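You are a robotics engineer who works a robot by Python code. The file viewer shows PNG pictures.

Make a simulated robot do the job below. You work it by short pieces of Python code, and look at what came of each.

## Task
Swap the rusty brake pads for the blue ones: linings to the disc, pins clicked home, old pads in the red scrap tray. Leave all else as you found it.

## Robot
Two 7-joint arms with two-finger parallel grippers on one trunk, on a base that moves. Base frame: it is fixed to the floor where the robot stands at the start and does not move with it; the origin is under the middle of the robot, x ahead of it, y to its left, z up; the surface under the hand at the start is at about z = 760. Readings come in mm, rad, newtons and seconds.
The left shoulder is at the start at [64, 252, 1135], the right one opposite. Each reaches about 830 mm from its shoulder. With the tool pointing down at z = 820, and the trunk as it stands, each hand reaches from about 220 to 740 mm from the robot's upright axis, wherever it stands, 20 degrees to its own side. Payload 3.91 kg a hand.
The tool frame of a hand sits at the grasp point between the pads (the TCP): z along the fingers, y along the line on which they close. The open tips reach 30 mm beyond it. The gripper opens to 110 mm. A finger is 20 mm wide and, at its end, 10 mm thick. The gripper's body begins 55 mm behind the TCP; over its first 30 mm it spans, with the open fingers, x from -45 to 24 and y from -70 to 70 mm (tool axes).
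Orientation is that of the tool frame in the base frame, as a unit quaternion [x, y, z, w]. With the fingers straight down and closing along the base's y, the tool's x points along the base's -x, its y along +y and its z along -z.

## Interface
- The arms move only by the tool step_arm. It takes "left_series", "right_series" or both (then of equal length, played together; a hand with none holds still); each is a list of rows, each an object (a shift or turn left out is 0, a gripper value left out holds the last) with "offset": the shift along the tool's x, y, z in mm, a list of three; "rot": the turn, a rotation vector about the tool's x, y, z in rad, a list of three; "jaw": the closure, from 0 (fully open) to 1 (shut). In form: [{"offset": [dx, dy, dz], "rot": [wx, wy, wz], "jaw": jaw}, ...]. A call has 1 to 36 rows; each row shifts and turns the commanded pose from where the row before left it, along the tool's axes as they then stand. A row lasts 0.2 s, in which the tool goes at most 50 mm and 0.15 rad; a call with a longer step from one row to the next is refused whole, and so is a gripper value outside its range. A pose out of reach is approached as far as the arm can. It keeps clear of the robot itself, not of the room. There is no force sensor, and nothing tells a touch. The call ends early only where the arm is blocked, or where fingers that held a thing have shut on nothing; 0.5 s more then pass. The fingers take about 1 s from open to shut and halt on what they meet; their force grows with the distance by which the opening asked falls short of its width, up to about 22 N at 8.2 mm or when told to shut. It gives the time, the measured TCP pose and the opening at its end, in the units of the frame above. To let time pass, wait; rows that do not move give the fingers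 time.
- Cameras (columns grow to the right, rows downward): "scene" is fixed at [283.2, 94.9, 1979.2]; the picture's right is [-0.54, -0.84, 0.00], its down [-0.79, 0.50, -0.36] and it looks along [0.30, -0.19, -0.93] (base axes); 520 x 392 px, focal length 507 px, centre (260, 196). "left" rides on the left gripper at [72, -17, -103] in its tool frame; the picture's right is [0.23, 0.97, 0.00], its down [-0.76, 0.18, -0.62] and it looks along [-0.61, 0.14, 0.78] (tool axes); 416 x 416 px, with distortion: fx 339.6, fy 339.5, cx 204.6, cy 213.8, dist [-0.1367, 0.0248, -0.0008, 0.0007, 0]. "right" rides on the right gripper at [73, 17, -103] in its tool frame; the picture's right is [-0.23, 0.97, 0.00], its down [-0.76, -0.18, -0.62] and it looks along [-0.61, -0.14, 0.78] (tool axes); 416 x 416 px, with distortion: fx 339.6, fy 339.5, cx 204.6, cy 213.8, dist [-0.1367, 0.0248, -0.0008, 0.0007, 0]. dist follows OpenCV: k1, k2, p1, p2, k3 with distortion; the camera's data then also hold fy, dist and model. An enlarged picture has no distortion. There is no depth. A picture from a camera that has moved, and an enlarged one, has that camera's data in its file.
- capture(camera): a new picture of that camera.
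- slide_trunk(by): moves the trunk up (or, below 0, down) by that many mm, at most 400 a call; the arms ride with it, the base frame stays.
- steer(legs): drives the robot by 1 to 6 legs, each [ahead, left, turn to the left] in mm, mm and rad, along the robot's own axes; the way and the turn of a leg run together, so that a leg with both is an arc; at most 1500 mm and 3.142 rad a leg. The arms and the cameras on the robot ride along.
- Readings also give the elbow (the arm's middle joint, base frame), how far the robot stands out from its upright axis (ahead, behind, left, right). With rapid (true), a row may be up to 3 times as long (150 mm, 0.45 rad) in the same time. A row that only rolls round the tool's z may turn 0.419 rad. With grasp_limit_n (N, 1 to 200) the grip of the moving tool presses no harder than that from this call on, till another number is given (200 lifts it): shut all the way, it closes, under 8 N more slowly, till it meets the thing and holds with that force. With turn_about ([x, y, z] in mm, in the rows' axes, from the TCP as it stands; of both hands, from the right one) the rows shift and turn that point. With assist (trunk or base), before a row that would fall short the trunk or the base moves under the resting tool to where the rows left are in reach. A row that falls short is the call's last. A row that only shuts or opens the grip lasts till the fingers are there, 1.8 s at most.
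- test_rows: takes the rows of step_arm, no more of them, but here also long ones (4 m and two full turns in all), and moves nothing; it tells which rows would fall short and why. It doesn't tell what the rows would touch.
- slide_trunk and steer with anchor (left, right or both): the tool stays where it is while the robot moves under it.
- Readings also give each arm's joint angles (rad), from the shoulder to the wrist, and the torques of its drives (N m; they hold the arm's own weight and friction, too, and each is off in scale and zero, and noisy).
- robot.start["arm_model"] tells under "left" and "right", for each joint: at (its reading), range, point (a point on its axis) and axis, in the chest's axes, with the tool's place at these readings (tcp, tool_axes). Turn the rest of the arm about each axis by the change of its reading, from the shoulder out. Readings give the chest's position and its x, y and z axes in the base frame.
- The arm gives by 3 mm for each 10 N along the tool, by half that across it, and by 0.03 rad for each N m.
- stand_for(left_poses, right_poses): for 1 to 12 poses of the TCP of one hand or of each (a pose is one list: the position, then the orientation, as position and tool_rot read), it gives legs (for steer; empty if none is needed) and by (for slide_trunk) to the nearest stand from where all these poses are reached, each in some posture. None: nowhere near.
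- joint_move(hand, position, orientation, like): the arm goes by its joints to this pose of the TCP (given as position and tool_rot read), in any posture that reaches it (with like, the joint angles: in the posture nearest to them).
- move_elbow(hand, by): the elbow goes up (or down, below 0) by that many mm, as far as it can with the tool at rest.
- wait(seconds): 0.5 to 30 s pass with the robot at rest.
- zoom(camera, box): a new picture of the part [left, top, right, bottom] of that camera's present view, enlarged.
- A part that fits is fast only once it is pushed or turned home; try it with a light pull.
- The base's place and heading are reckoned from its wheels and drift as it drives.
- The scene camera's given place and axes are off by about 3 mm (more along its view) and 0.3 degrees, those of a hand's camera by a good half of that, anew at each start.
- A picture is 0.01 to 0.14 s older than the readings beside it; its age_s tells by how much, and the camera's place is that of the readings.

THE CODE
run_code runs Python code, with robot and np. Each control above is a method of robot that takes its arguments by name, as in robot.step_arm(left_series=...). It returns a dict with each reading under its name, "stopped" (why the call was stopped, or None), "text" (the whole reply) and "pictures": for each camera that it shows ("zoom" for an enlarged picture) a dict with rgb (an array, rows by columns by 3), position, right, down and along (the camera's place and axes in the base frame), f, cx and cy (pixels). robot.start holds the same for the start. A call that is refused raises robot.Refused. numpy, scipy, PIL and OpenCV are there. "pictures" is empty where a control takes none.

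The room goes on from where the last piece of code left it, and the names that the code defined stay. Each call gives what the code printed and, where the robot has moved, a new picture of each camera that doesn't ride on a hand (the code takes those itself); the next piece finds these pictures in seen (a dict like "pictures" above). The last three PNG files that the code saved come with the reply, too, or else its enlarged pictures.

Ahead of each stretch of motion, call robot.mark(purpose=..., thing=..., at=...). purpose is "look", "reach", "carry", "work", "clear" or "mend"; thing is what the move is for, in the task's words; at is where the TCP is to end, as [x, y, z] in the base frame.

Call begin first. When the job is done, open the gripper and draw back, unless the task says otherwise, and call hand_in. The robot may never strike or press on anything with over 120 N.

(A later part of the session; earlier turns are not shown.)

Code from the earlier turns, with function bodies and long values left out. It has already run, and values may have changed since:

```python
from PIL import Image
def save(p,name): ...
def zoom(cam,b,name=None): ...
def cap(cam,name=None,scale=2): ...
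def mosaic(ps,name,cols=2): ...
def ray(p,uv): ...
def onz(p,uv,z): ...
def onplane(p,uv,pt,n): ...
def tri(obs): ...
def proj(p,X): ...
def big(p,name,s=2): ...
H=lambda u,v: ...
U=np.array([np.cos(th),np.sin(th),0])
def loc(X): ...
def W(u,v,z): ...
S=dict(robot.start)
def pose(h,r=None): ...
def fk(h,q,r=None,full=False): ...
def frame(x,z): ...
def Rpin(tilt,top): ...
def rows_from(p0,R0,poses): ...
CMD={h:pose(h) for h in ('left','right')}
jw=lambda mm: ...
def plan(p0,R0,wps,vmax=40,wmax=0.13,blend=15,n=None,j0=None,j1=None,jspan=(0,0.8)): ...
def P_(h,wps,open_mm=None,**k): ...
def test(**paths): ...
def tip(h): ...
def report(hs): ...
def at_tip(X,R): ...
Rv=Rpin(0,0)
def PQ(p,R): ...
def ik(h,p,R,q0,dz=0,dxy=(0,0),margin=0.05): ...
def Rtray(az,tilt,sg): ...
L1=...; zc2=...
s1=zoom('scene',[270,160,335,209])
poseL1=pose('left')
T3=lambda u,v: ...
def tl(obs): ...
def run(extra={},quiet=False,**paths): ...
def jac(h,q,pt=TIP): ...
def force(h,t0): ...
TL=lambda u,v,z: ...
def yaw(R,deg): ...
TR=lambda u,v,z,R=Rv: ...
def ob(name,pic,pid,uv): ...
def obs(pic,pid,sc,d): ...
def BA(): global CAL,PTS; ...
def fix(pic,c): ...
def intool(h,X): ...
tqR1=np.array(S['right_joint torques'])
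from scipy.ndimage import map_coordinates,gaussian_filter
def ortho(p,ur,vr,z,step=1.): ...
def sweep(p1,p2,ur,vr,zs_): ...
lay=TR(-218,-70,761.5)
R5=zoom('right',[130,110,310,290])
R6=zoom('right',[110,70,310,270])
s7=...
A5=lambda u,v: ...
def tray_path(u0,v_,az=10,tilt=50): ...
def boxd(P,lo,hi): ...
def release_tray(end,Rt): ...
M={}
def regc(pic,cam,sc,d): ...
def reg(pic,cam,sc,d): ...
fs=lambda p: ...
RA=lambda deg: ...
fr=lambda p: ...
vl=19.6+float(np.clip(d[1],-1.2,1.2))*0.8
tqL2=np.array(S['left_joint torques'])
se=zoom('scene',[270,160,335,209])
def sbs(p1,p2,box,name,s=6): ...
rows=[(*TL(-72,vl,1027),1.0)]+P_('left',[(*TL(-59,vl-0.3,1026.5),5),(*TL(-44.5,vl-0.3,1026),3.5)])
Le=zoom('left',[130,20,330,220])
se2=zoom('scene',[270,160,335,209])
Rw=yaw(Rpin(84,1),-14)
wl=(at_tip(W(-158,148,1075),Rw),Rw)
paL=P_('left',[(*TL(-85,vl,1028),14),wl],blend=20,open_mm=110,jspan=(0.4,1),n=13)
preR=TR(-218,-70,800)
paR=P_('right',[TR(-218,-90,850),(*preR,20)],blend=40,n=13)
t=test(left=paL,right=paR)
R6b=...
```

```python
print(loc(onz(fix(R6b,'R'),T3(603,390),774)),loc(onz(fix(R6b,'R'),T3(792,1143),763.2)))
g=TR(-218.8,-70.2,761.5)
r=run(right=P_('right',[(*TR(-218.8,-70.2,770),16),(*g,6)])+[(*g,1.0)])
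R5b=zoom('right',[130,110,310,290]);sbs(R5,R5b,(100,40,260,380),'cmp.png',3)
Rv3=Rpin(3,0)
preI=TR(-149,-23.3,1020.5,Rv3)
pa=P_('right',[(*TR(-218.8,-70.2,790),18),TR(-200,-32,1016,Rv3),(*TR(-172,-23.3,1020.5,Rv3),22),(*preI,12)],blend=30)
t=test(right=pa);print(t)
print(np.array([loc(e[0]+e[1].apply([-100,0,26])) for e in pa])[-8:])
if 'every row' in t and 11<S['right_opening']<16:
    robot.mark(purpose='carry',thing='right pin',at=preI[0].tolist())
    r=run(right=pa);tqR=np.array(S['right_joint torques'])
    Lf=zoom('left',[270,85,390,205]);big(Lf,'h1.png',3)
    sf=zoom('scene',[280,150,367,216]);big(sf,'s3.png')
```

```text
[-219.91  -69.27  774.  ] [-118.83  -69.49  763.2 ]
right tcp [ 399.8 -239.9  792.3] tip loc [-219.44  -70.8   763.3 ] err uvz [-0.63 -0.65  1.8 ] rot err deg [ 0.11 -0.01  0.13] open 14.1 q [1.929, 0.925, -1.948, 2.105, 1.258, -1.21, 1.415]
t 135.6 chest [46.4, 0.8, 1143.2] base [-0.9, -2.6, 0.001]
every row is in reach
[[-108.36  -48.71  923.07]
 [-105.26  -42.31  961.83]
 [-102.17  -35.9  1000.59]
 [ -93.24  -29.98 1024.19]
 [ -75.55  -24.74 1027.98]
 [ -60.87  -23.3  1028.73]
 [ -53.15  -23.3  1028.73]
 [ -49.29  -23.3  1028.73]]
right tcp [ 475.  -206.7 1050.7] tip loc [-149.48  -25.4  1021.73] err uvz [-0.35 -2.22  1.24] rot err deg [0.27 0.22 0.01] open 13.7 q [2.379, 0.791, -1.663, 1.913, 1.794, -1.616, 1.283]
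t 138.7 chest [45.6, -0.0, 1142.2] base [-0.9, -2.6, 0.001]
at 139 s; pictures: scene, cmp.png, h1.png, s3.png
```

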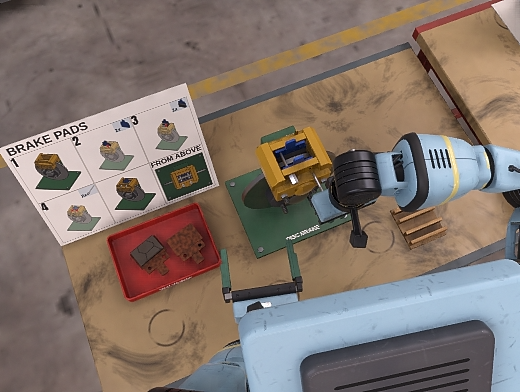

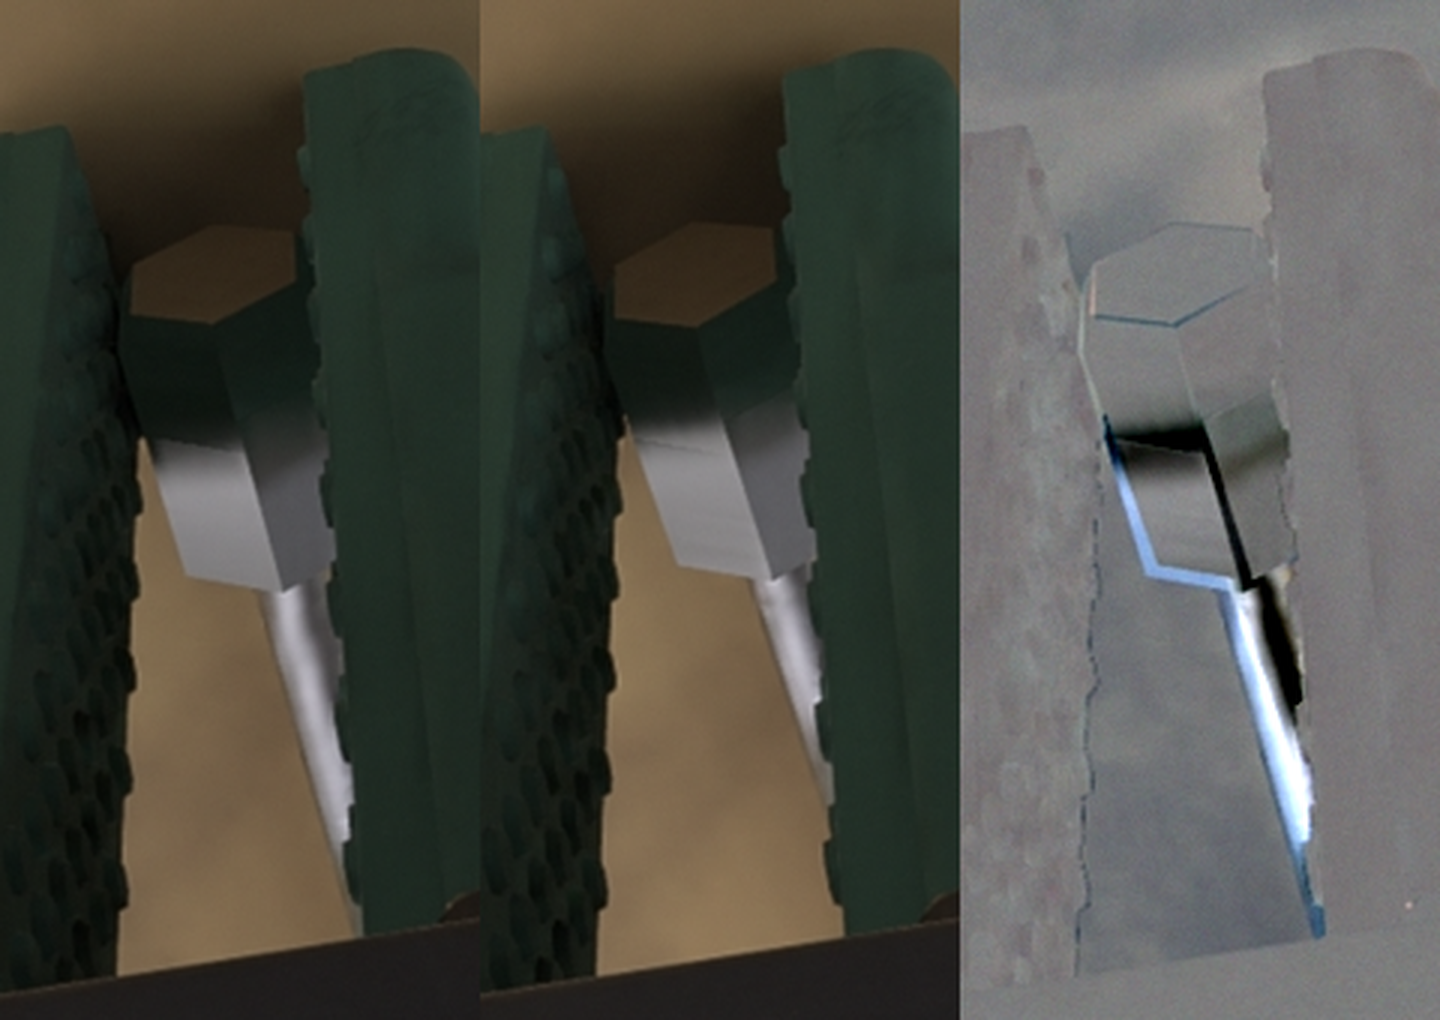

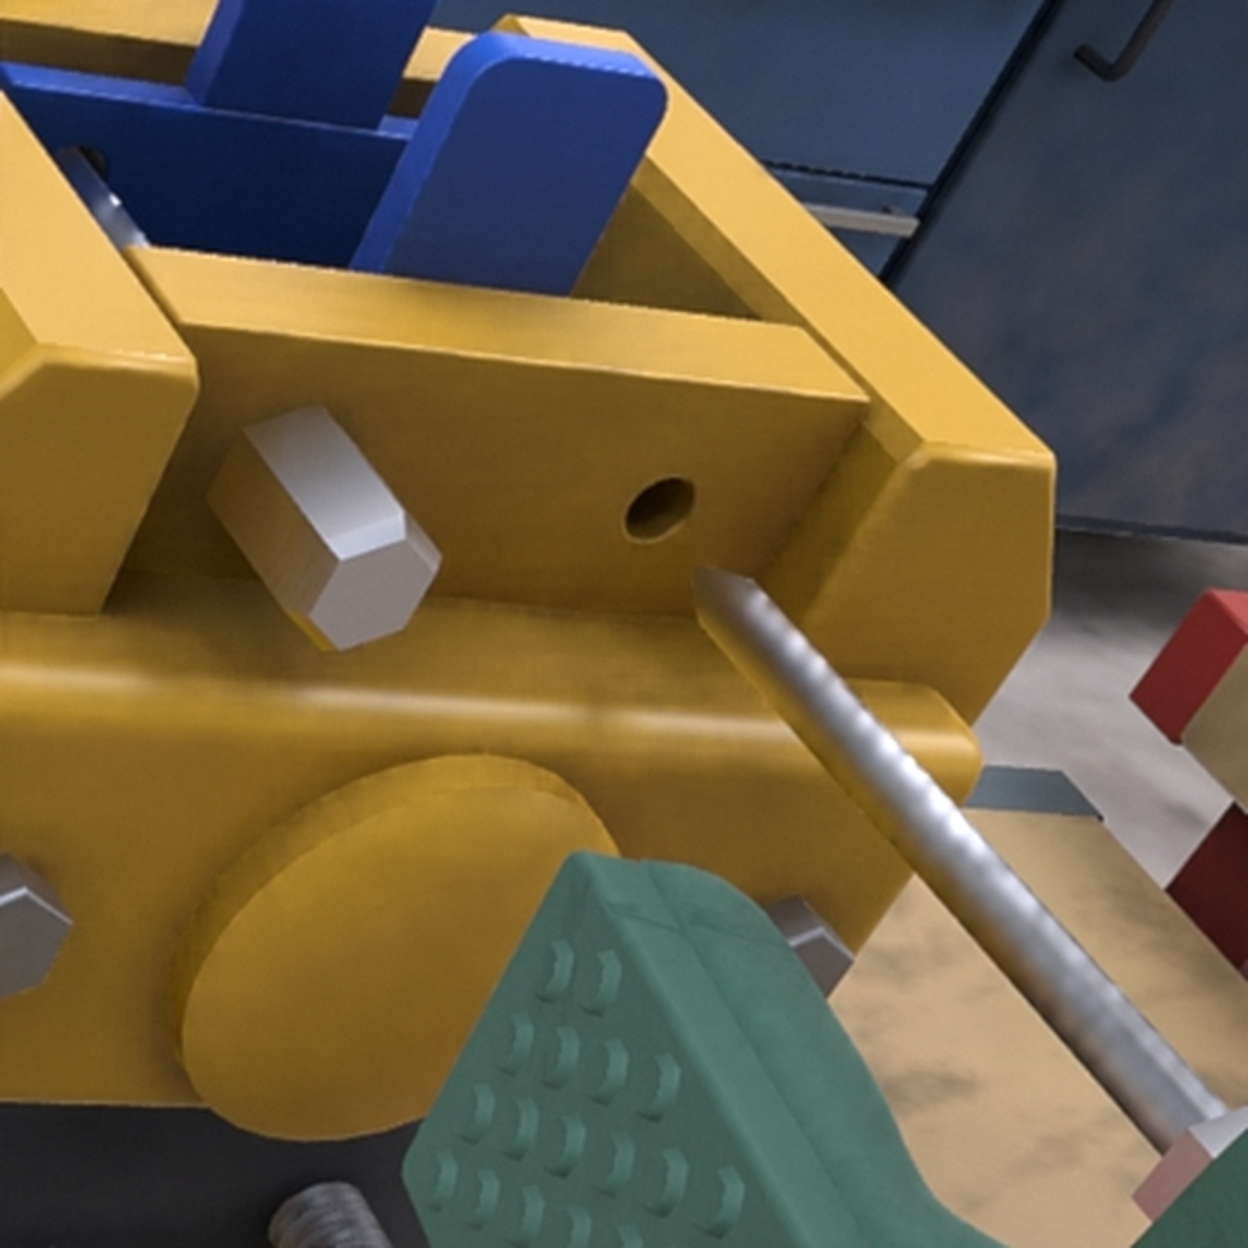

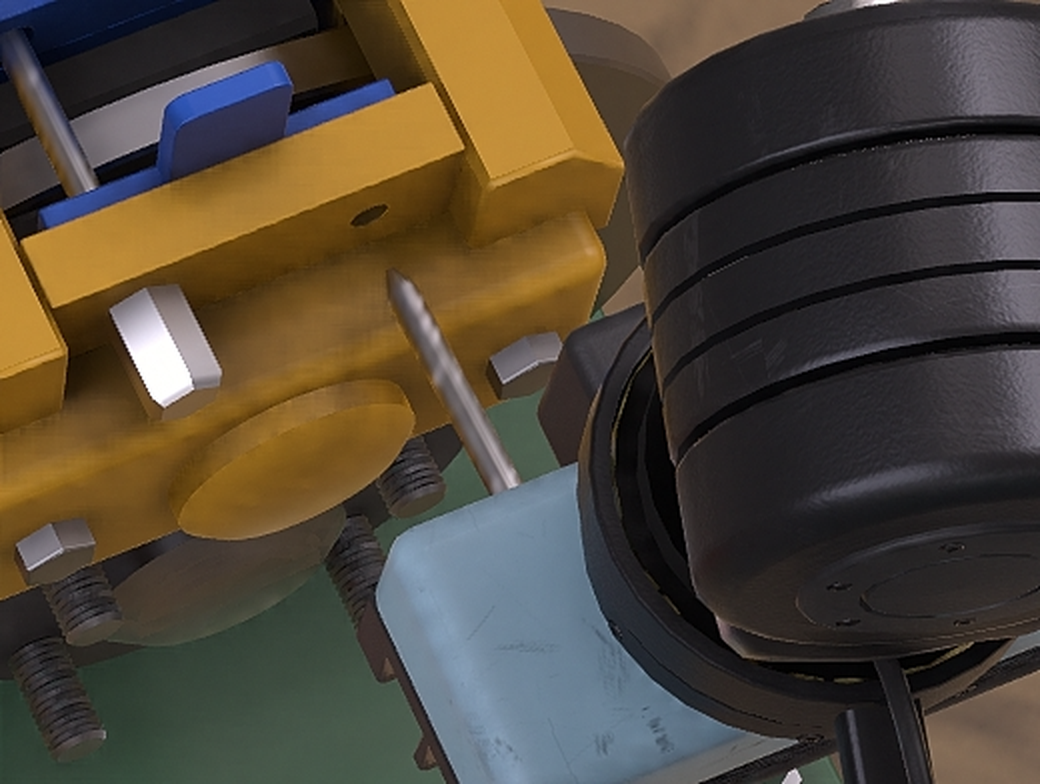

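```python
cl=reg(Lf,'L',3,{'hR':(660,509),'nwf-':(869,401),'nwb-':(798,324)})
def refine(pic,a,b,hw,sc):
    a=np.array(a)/sc;b=np.array(b)/sc;d=(b-a)/np.linalg.norm(b-a);n=np.array([-d[1],d[0]]);out=[]
    im=pic['rgb'].astype(float)
    for t in np.linspace(.1,.9,9):
        h=(hw[0]+(hw[1]-hw[0])*t)/sc;s=np.arange(-h-4,h+4,.1);prof=0
        for k in np.arange(-4,5):
            P=a+(b-a)*t+k*d+s[:,None]*n
            prof=prof+np.stack([map_coordinates(im[...,c],[P[:,1]-.5,P[:,0]-.5],order=3) for c in range(3)],1)
        g=np.linalg.norm(np.gradient(prof,axis=0),axis=1)
        e=[s[m][np.argmax(g[m])] for m in (abs(s+h)<1.8,abs(s-h)<1.8)];out.append((t,np.mean(e),e[1]-e[0]))
    out=np.array(out);print(out[:,1:].T);k=np.polyfit(out[:,0],out[:,1],1)
    return a+n*np.polyval(k,0),b+n*np.polyval(k,1)
def axis(l1,l2,us):
    Ns=[];ds=[]
    for pic,(a_,b_) in (l1,l2):
        o,d1=ray(pic,a_);_,d2=ray(pic,b_);n=np.cross(d1,d2);Ns.append(n);ds.append(n@o)
    return [loc(np.linalg.solve(np.array(Ns+[U]),np.array(ds+[W(u,0,0)@U]))) for u in us]
print(axis((cl,(T3(725.5,600),T3(1194.5,1130.5))),(fs(sf),(H(403,293),H(507,488))),[-49,-149]))
ax=axis((cl,refine(Lf,(725.5,600),(1194.5,1130.5),(34,40),3)),(fs(sf),refine(sf,(403,293),(507,488),(15,15),2)),[-49,-149]);print(ax)
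print(tl([(cl,T3(703,573)),(fs(sf),H(392,272))]),tl([(cl,T3(660,509)),(fs(sf),H(369,215))]))
```

```text
reg [-0.97  0.35  0.82 -1.   -1.68  0.48] rms 0.9834881948773366
[array([ -49.  ,  -22.19, 1026.97]), array([-149.  ,  -24.95, 1027.32])]
[[ 0.37  0.52  0.67  0.32  0.82  0.92  0.92  0.97  1.02]
 [23.6  23.3  23.6  24.5  23.9  24.1  24.5  24.8  25.3 ]]
[[ 1.15  1.55  0.05  0.65  0.8  -1.1   1.7   1.75  1.8 ]
 [14.9  14.9  11.5  17.3  17.   13.8  14.8  14.9  15.  ]]
[array([ -49.  ,  -22.02, 1026.99]), array([-149.  ,  -24.04, 1027.51])]
(array([ -48.39,  -22.16, 1027.08]), array([0.01, 0.01])) (array([ -37.31,  -23.12, 1027.27]), array([0.22, 0.22]))
at 139 s; pictures: none, as the robot has not moved
```

```python
RI=yaw(Rpin(3.2,0),-1.2);vr=-22.2;zr_=1020.5
robot.mark(purpose='work',thing='right pin',at=TR(-56,vr,zr_,RI)[0].tolist())
r=run(right=P_('right',[(*TR(-144,vr,zr_,RI),2.5),(*TR(-124,vr,zr_,RI),4),(*TR(-100,vr,zr_,RI),5)],blend=2))
print(force('right',tqR))
Lg=zoom('left',[270,85,390,205]);big(Lg,'h1.png',3)
sg=zoom('scene',[270,135,357,201]);big(sg,'s3.png')
Rg=zoom('right',[150,130,300,280]);big(Rg,'R3a.png',2)
```

```text
right tcp [ 522.4 -212.9 1049.5] tip loc [-101.52  -23.8  1020.54] err uvz [-1.48 -1.52  0.05] rot err deg [-0.16  0.11  0.39] open 13.7 q [2.344, 0.726, -1.662, 1.723, 1.758, -1.627, 1.175]
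t 141.9 chest [45.4, 0.1, 1142.2] base [-0.9, -2.6, 0.001]
(array([ 2.2 , -1.04,  2.18]), array([ 0.62, -0.11, -0.79,  0.35, -0.15,  0.36,  0.16]))
at 142 s; pictures: scene, h1.png, s3.png, R3a.png
```

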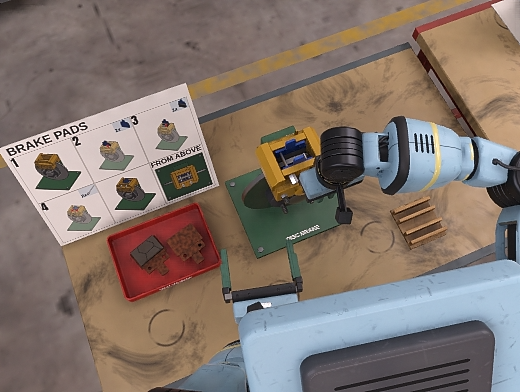

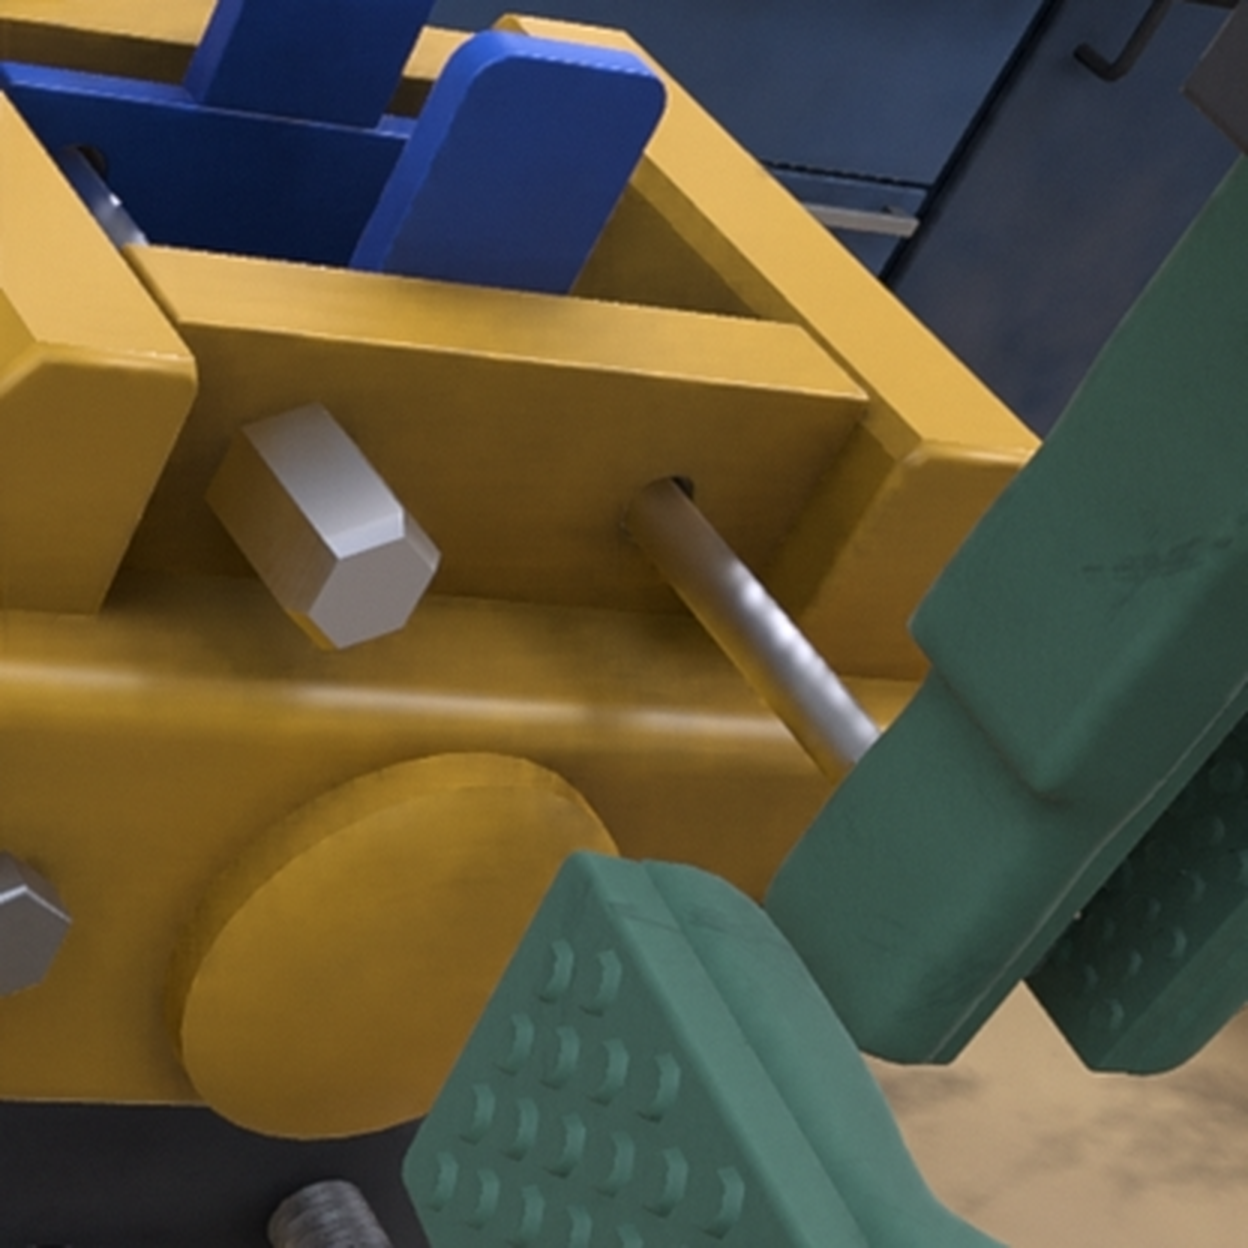

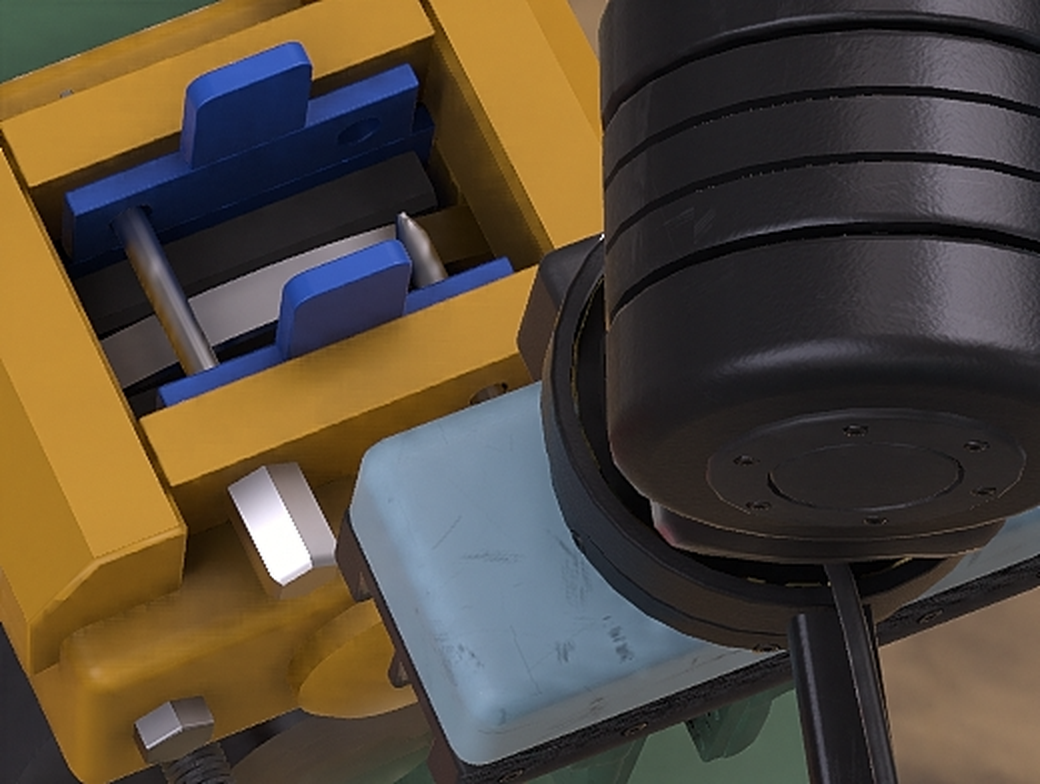

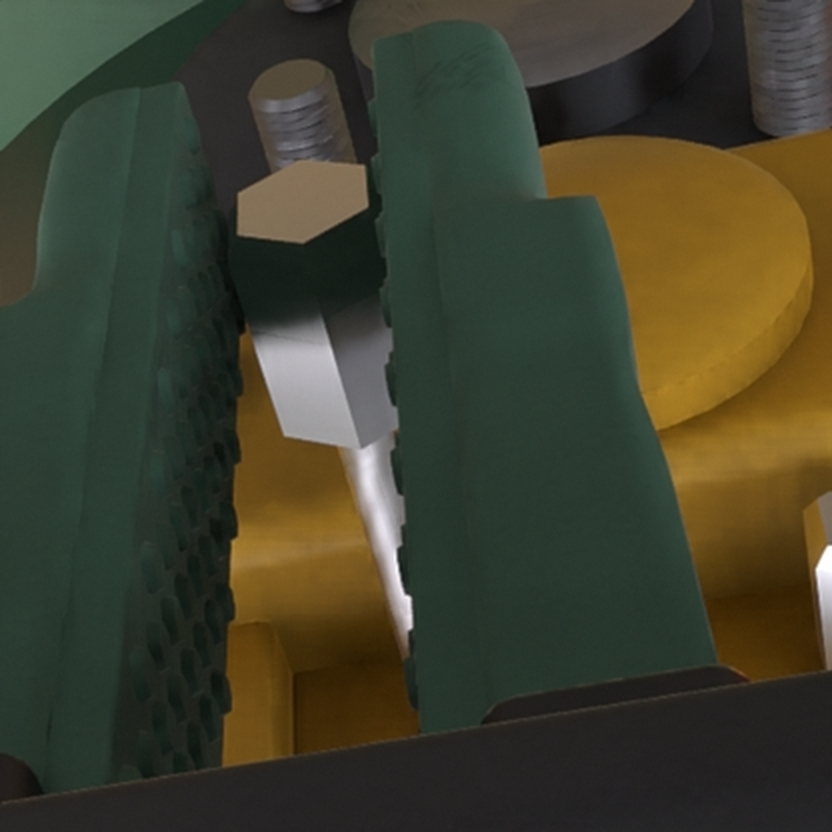

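```python
print(loc(onz(fs(sg),H(402,213),1027.3)))
RI2=yaw(Rpin(3.8,0),-1.35);vr=-22.5
tqR=np.array(S['right_joint torques'])
r=run(right=P_('right',[(*TR(-90,vr,zr_,RI2),4),(*TR(-58,vr,zr_,RI2),4),(*TR(-47.5,vr,zr_,RI2),2.5)],blend=2))
print(force('right',tqR1))
Lh=zoom('left',[270,85,390,205]);big(Lh,'h1.png',3)
sh=zoom('scene',[280,145,345,194]);big(sh,'s3.png')
Rh=zoom('right',[150,120,290,260]);big(Rh,'R3a.png',2)
```

```text
[   0.05  -23.55 1027.3 ]
right tcp [ 570.4 -220.  1051. ] tip loc [ -53.08  -22.58 1022.04] err uvz [-5.16 -0.18  1.56] rot err deg [0.31 0.78 0.33] open 13.7 q [2.325, 0.646, -1.679, 1.496, 1.749, -1.623, 1.031]
t 145.4 chest [45.7, 0.2, 1143.2] base [-0.9, -2.6, 0.001]
(array([12.88,  0.08, -1.9 ]), array([-0.26,  0.1 ,  0.38, -0.12,  0.07, -0.09,  0.05]))
at 145 s; pictures: scene, h1.png, s3.png, R3a.png
```

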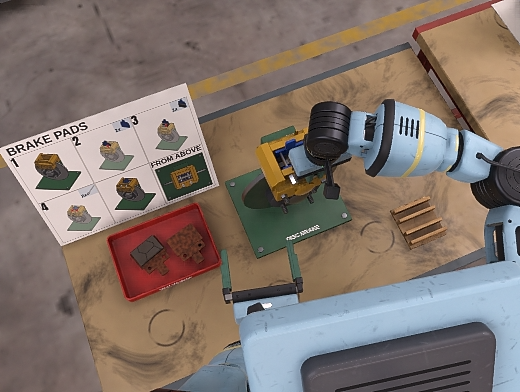

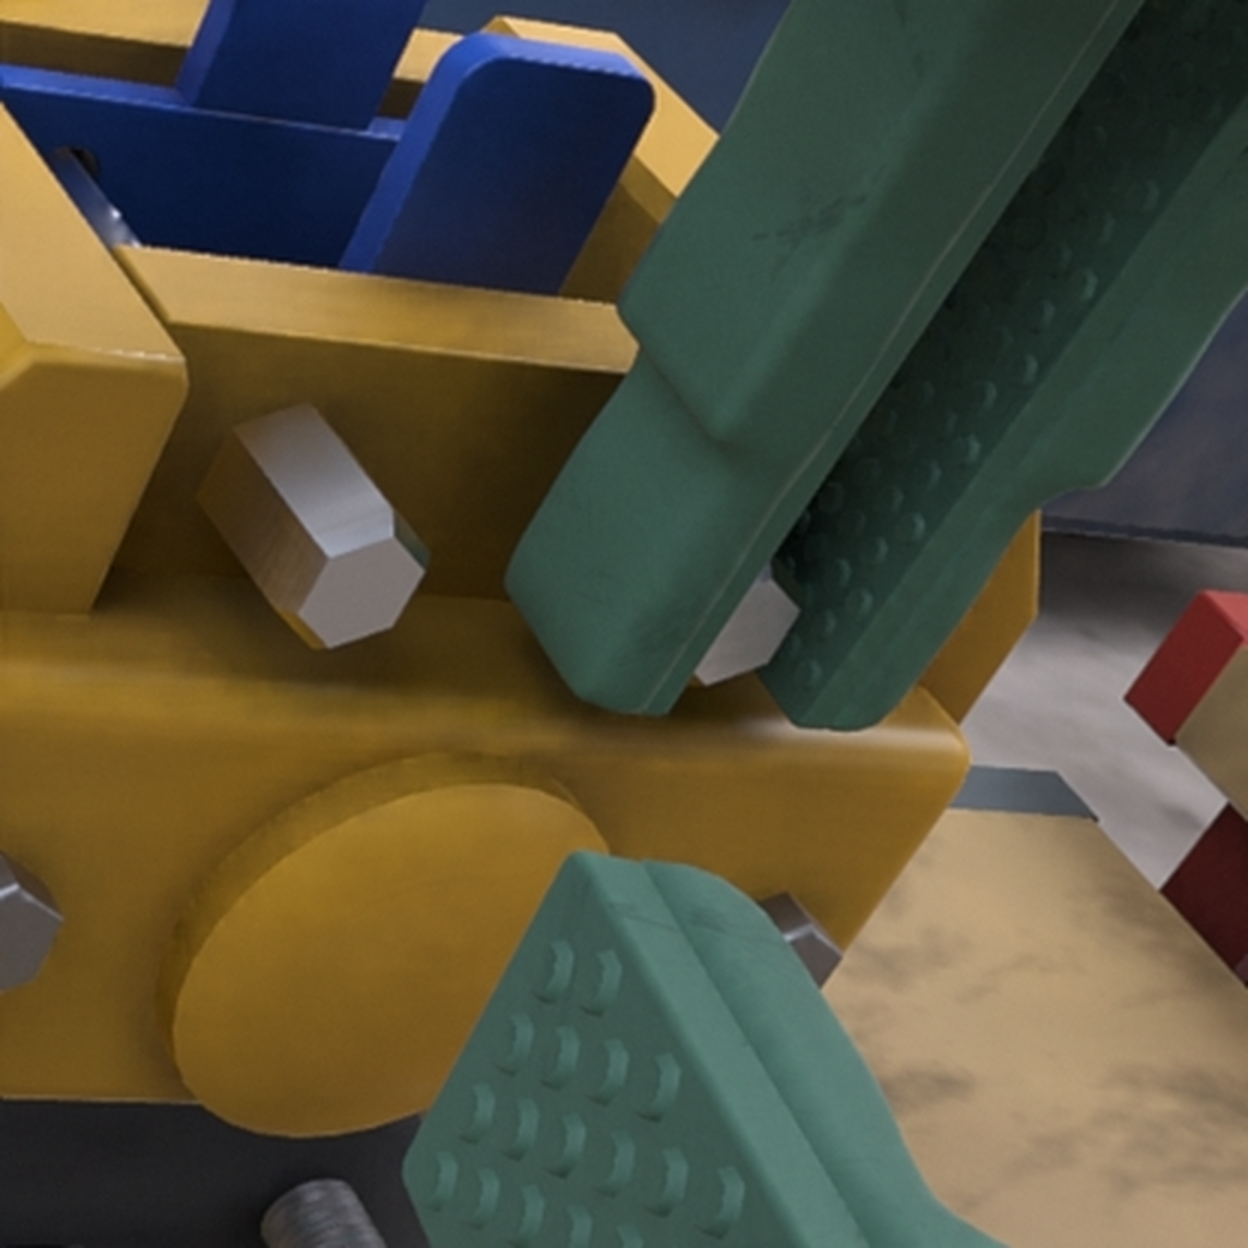

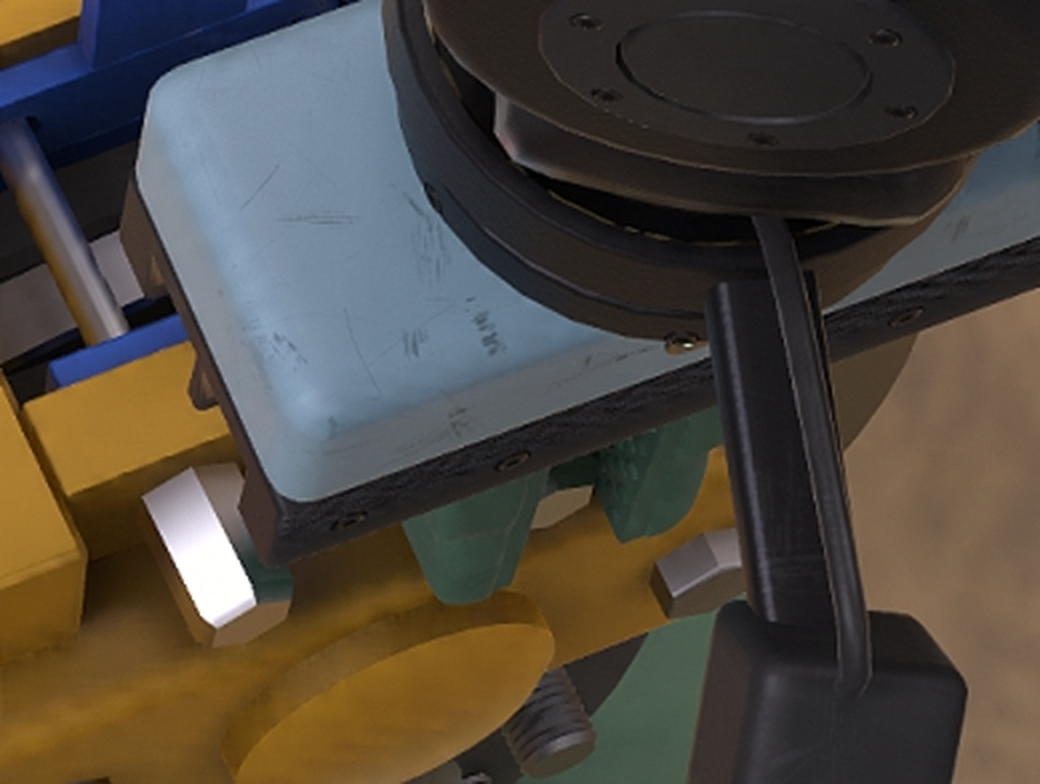

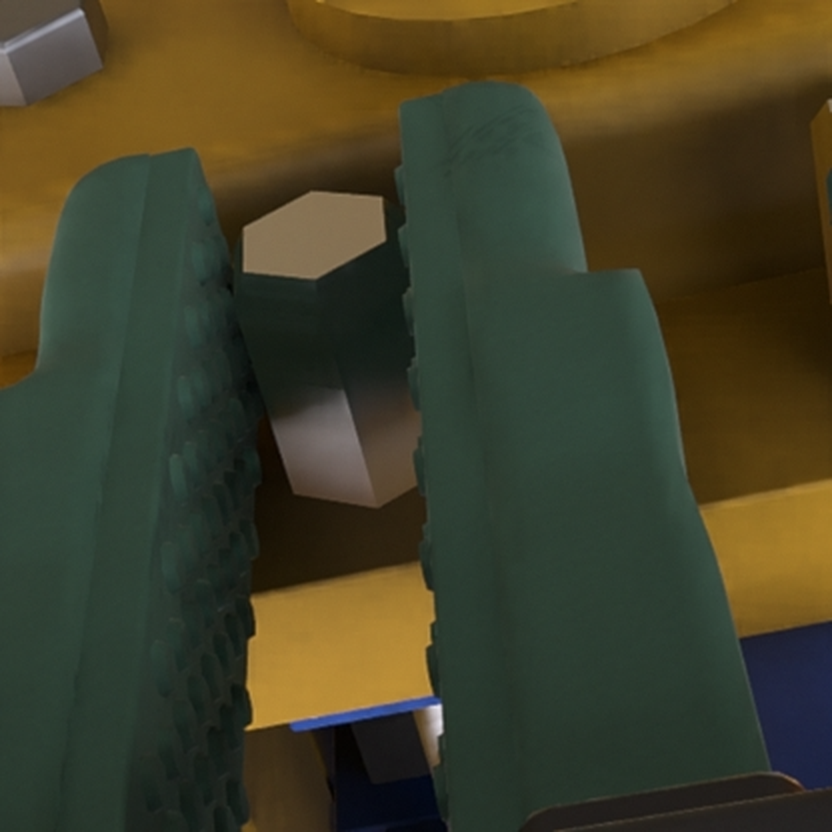

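```python
RI3=yaw(Rpin(2.4,0),-1.2)
robot.mark(purpose='work',thing='right pin',at=TR(-58,vr,1021.5,RI3)[0].tolist())
r=run(right=P_('right',[(*TR(-58.3,vr,1021.5,RI3),3)]))
print(force('right',tqR1))
Ri=zoom('right',[150,120,290,260]);sbs(Rh,Ri,(100,60,260,380),'cmp.png',3)
```

```text
right tcp [ 570.3 -220.1 1051.1] tip loc [ -53.1   -22.75 1022.14] err uvz [ 4.85 -0.28  0.63] rot err deg [-0.07 -0.7   0.06] open 13.7 q [2.327, 0.654, -1.674, 1.513, 1.744, -1.625, 1.04]
t 146.6 chest [48.0, -1.1, 1142.8] base [-0.7, -2.6, 0.001]
(array([-11.63,  -2.76,   0.57]), array([-0.29,  0.4 ,  0.49,  0.41, -0.26,  0.27,  0.11]))
at 147 s; pictures: scene, cmp.png
```

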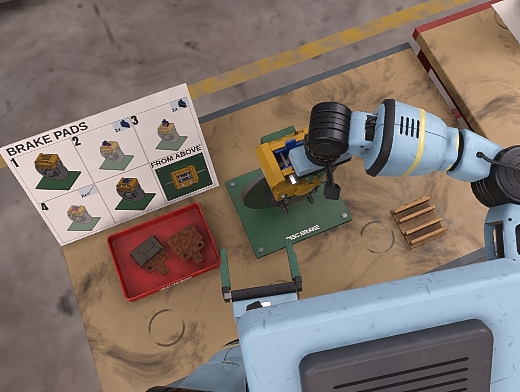

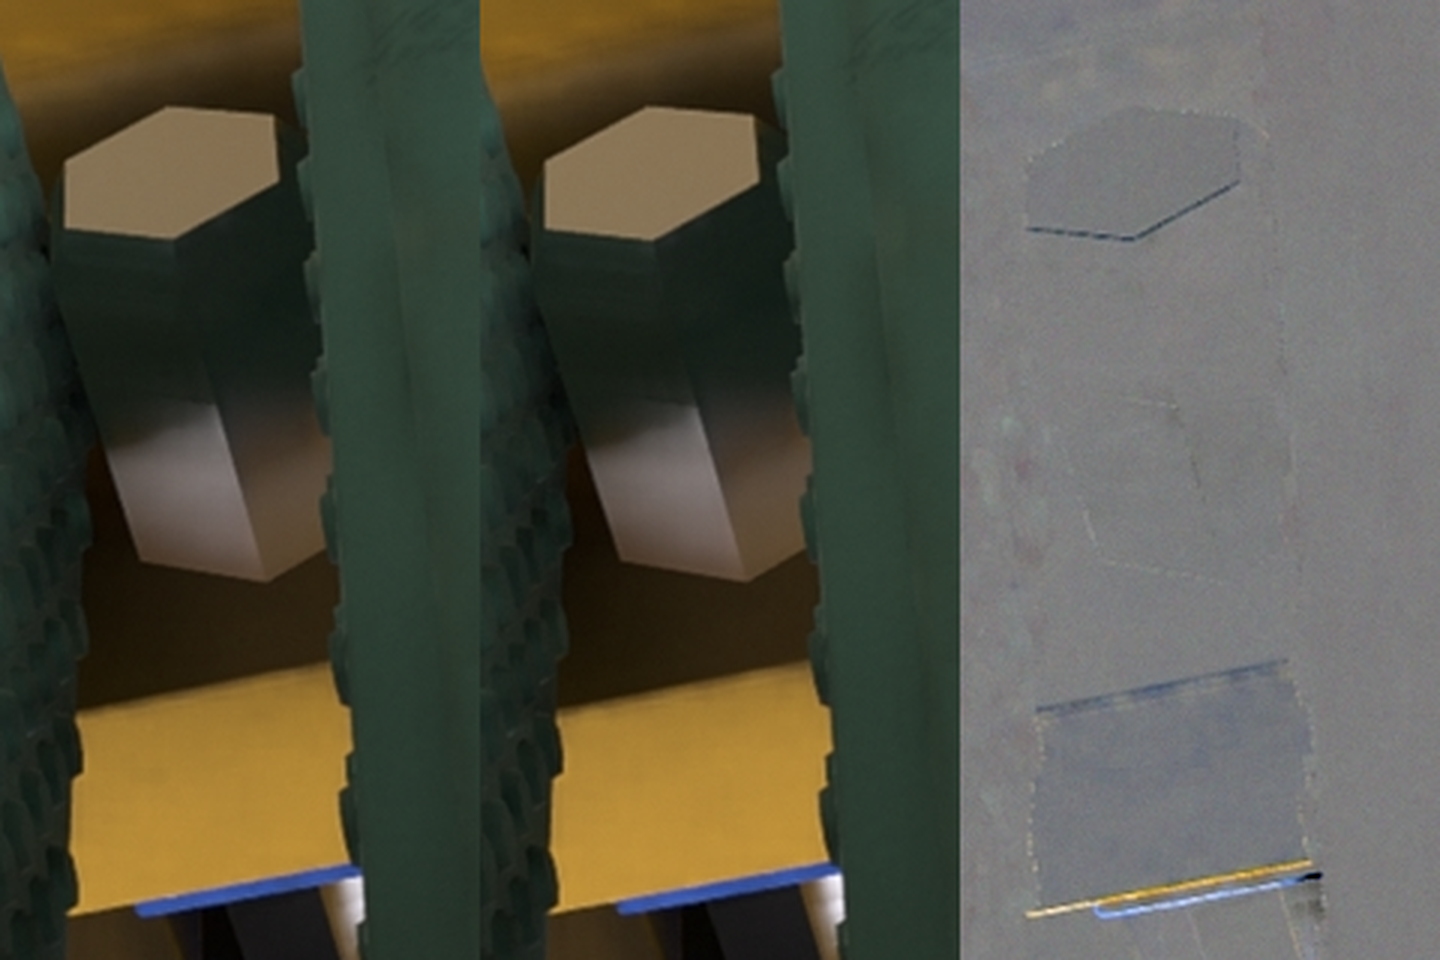

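```python
Rp_=Rpin(1.4,0)
robot.mark(purpose='work',thing='right pin',at=TR(-67.5,-22.7,1020.5,Rp_)[0].tolist())
rows=[(*CMD['right'],jw(20))]+P_('right',[(*TR(-73,-22.7,1020.5,Rp_),7)])
rows+=[(*TR(-73,-22.7,1020.5,Rp_),None),(*TR(-73,-22.7,1020.5,Rp_),1.0)]+plan(*TR(-73,-22.7,1020.5,Rp_),[(*TR(-58,-22.7,1020.5,Rp_),3.5)])
r=run(right=rows);print(force('right',tqR1))
Lh=zoom('left',[270,85,390,205]);big(Lh,'h1.png',2)
```

```text
right tcp [ 558.4 -218.8 1050. ] tip loc [ -66.33  -23.38 1021.  ] err uvz [-7.91 -0.77  0.51] rot err deg [0.3  0.8  0.36] open 0.2 q [2.313, 0.654, -1.662, 1.513, 1.773, -1.655, 1.021]
t 150.2 chest [44.3, -0.9, 1142.4] base [-1.1, -2.6, 0.001]
(array([21.  ,  0.94, -0.12]), array([-0.43,  0.14,  0.6 , -0.27,  0.17, -0.17, -0.07]))
at 150 s; pictures: scene, h1.png
```

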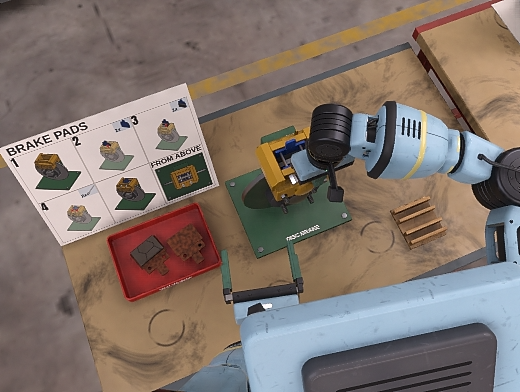

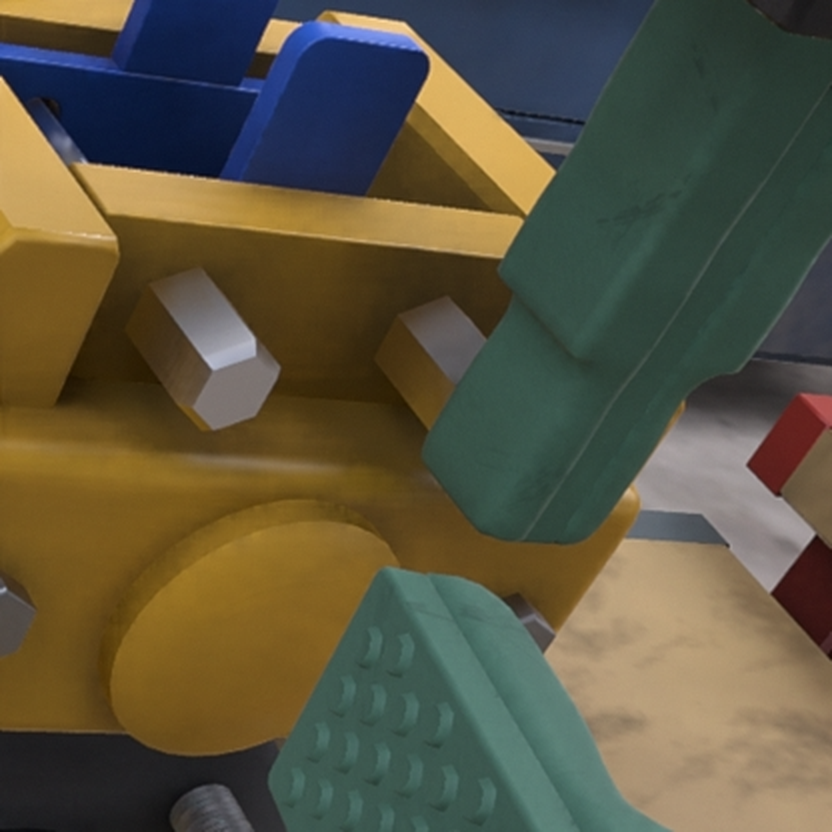

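```python
fin=TR(-175,-170,1090,Rv)
pa=P_('right',[(*TR(-95,-24,1025,Rv),14),fin],blend=20,open_mm=110,jspan=(0.4,1),n=11)
t=test(right=pa);print(t)
if 'every row' in t:
    robot.mark(purpose='clear',thing='right pin',at=fin[0].tolist())
    r=run(right=pa)
sF=zoom('scene',[252,122,342,190]);sbs(zc2,sF,(90,40,410,380),'cmp.png',2)
sF1=zoom('scene',[270,160,335,209]);sbs(s1,sF1,(135,40,395,215),'cmp2.png',2)
big(zoom('left',[225,50,385,210]),'h1.png',2)
```

```text
every row is in reach
right tcp [ 424.8 -347.1 1119.4] tip loc [-176.7  -172.34 1090.4 ] err uvz [-1.82 -2.35  0.4 ] rot err deg [-0.02 -0.23  0.36] open 109.9 q [2.52, 1.145, -1.602, 1.937, 1.906, -1.873, 1.004]
t 152.9 chest [46.2, -0.0, 1143.0] base [-0.9, -2.6, 0.001]
at 153 s; pictures: scene, cmp.png, cmp2.png, h1.png
```

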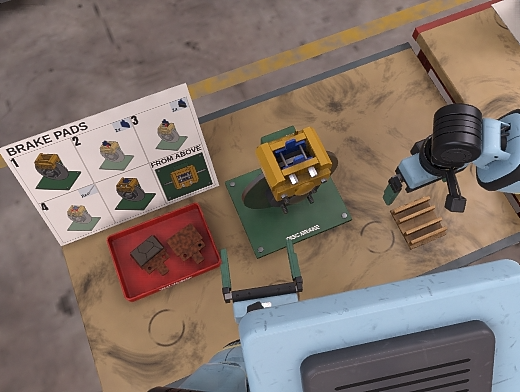

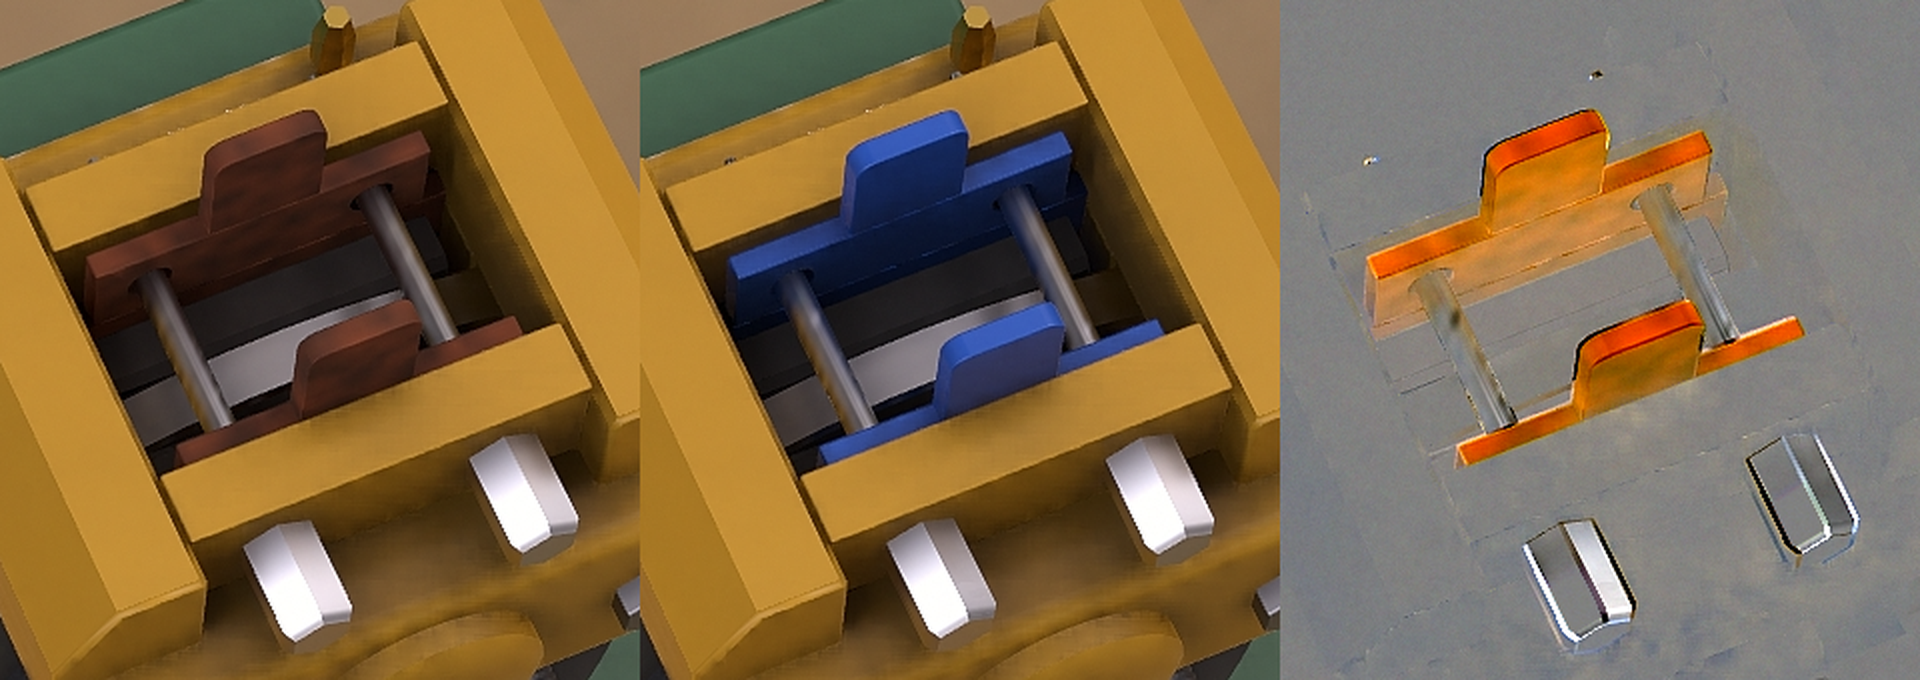

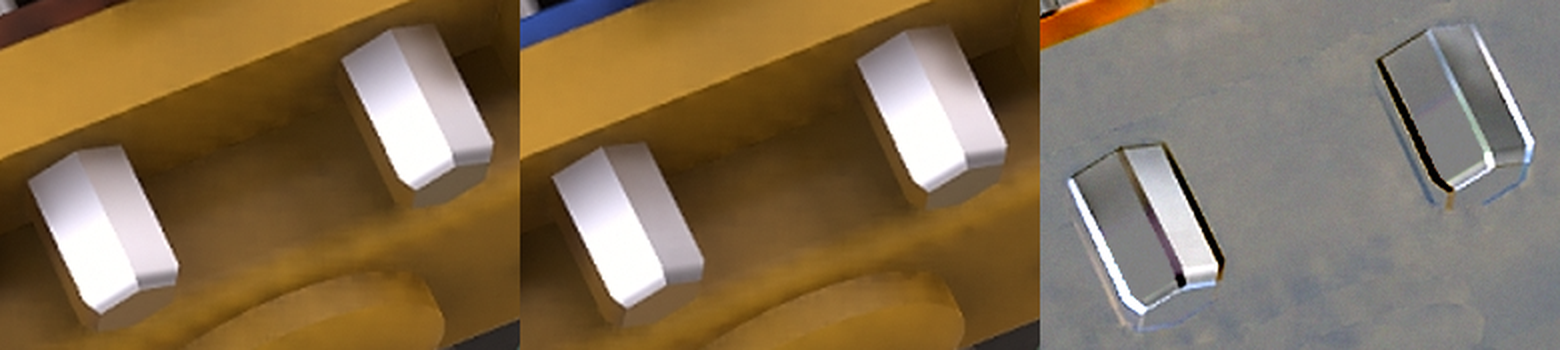

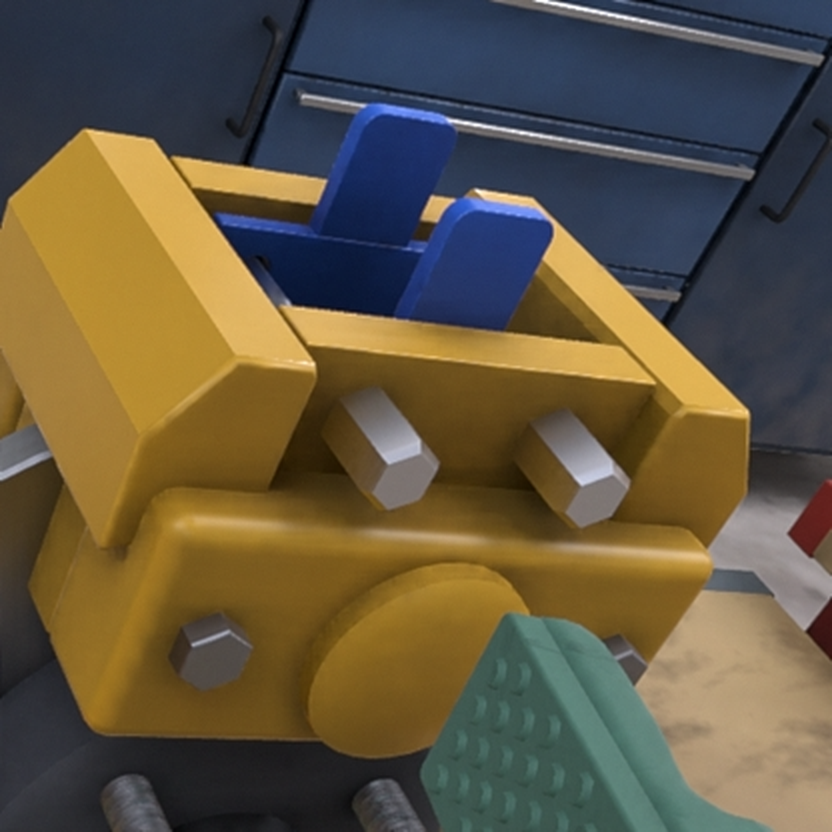

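Request:
hand_in()

```text
Handed in.
```

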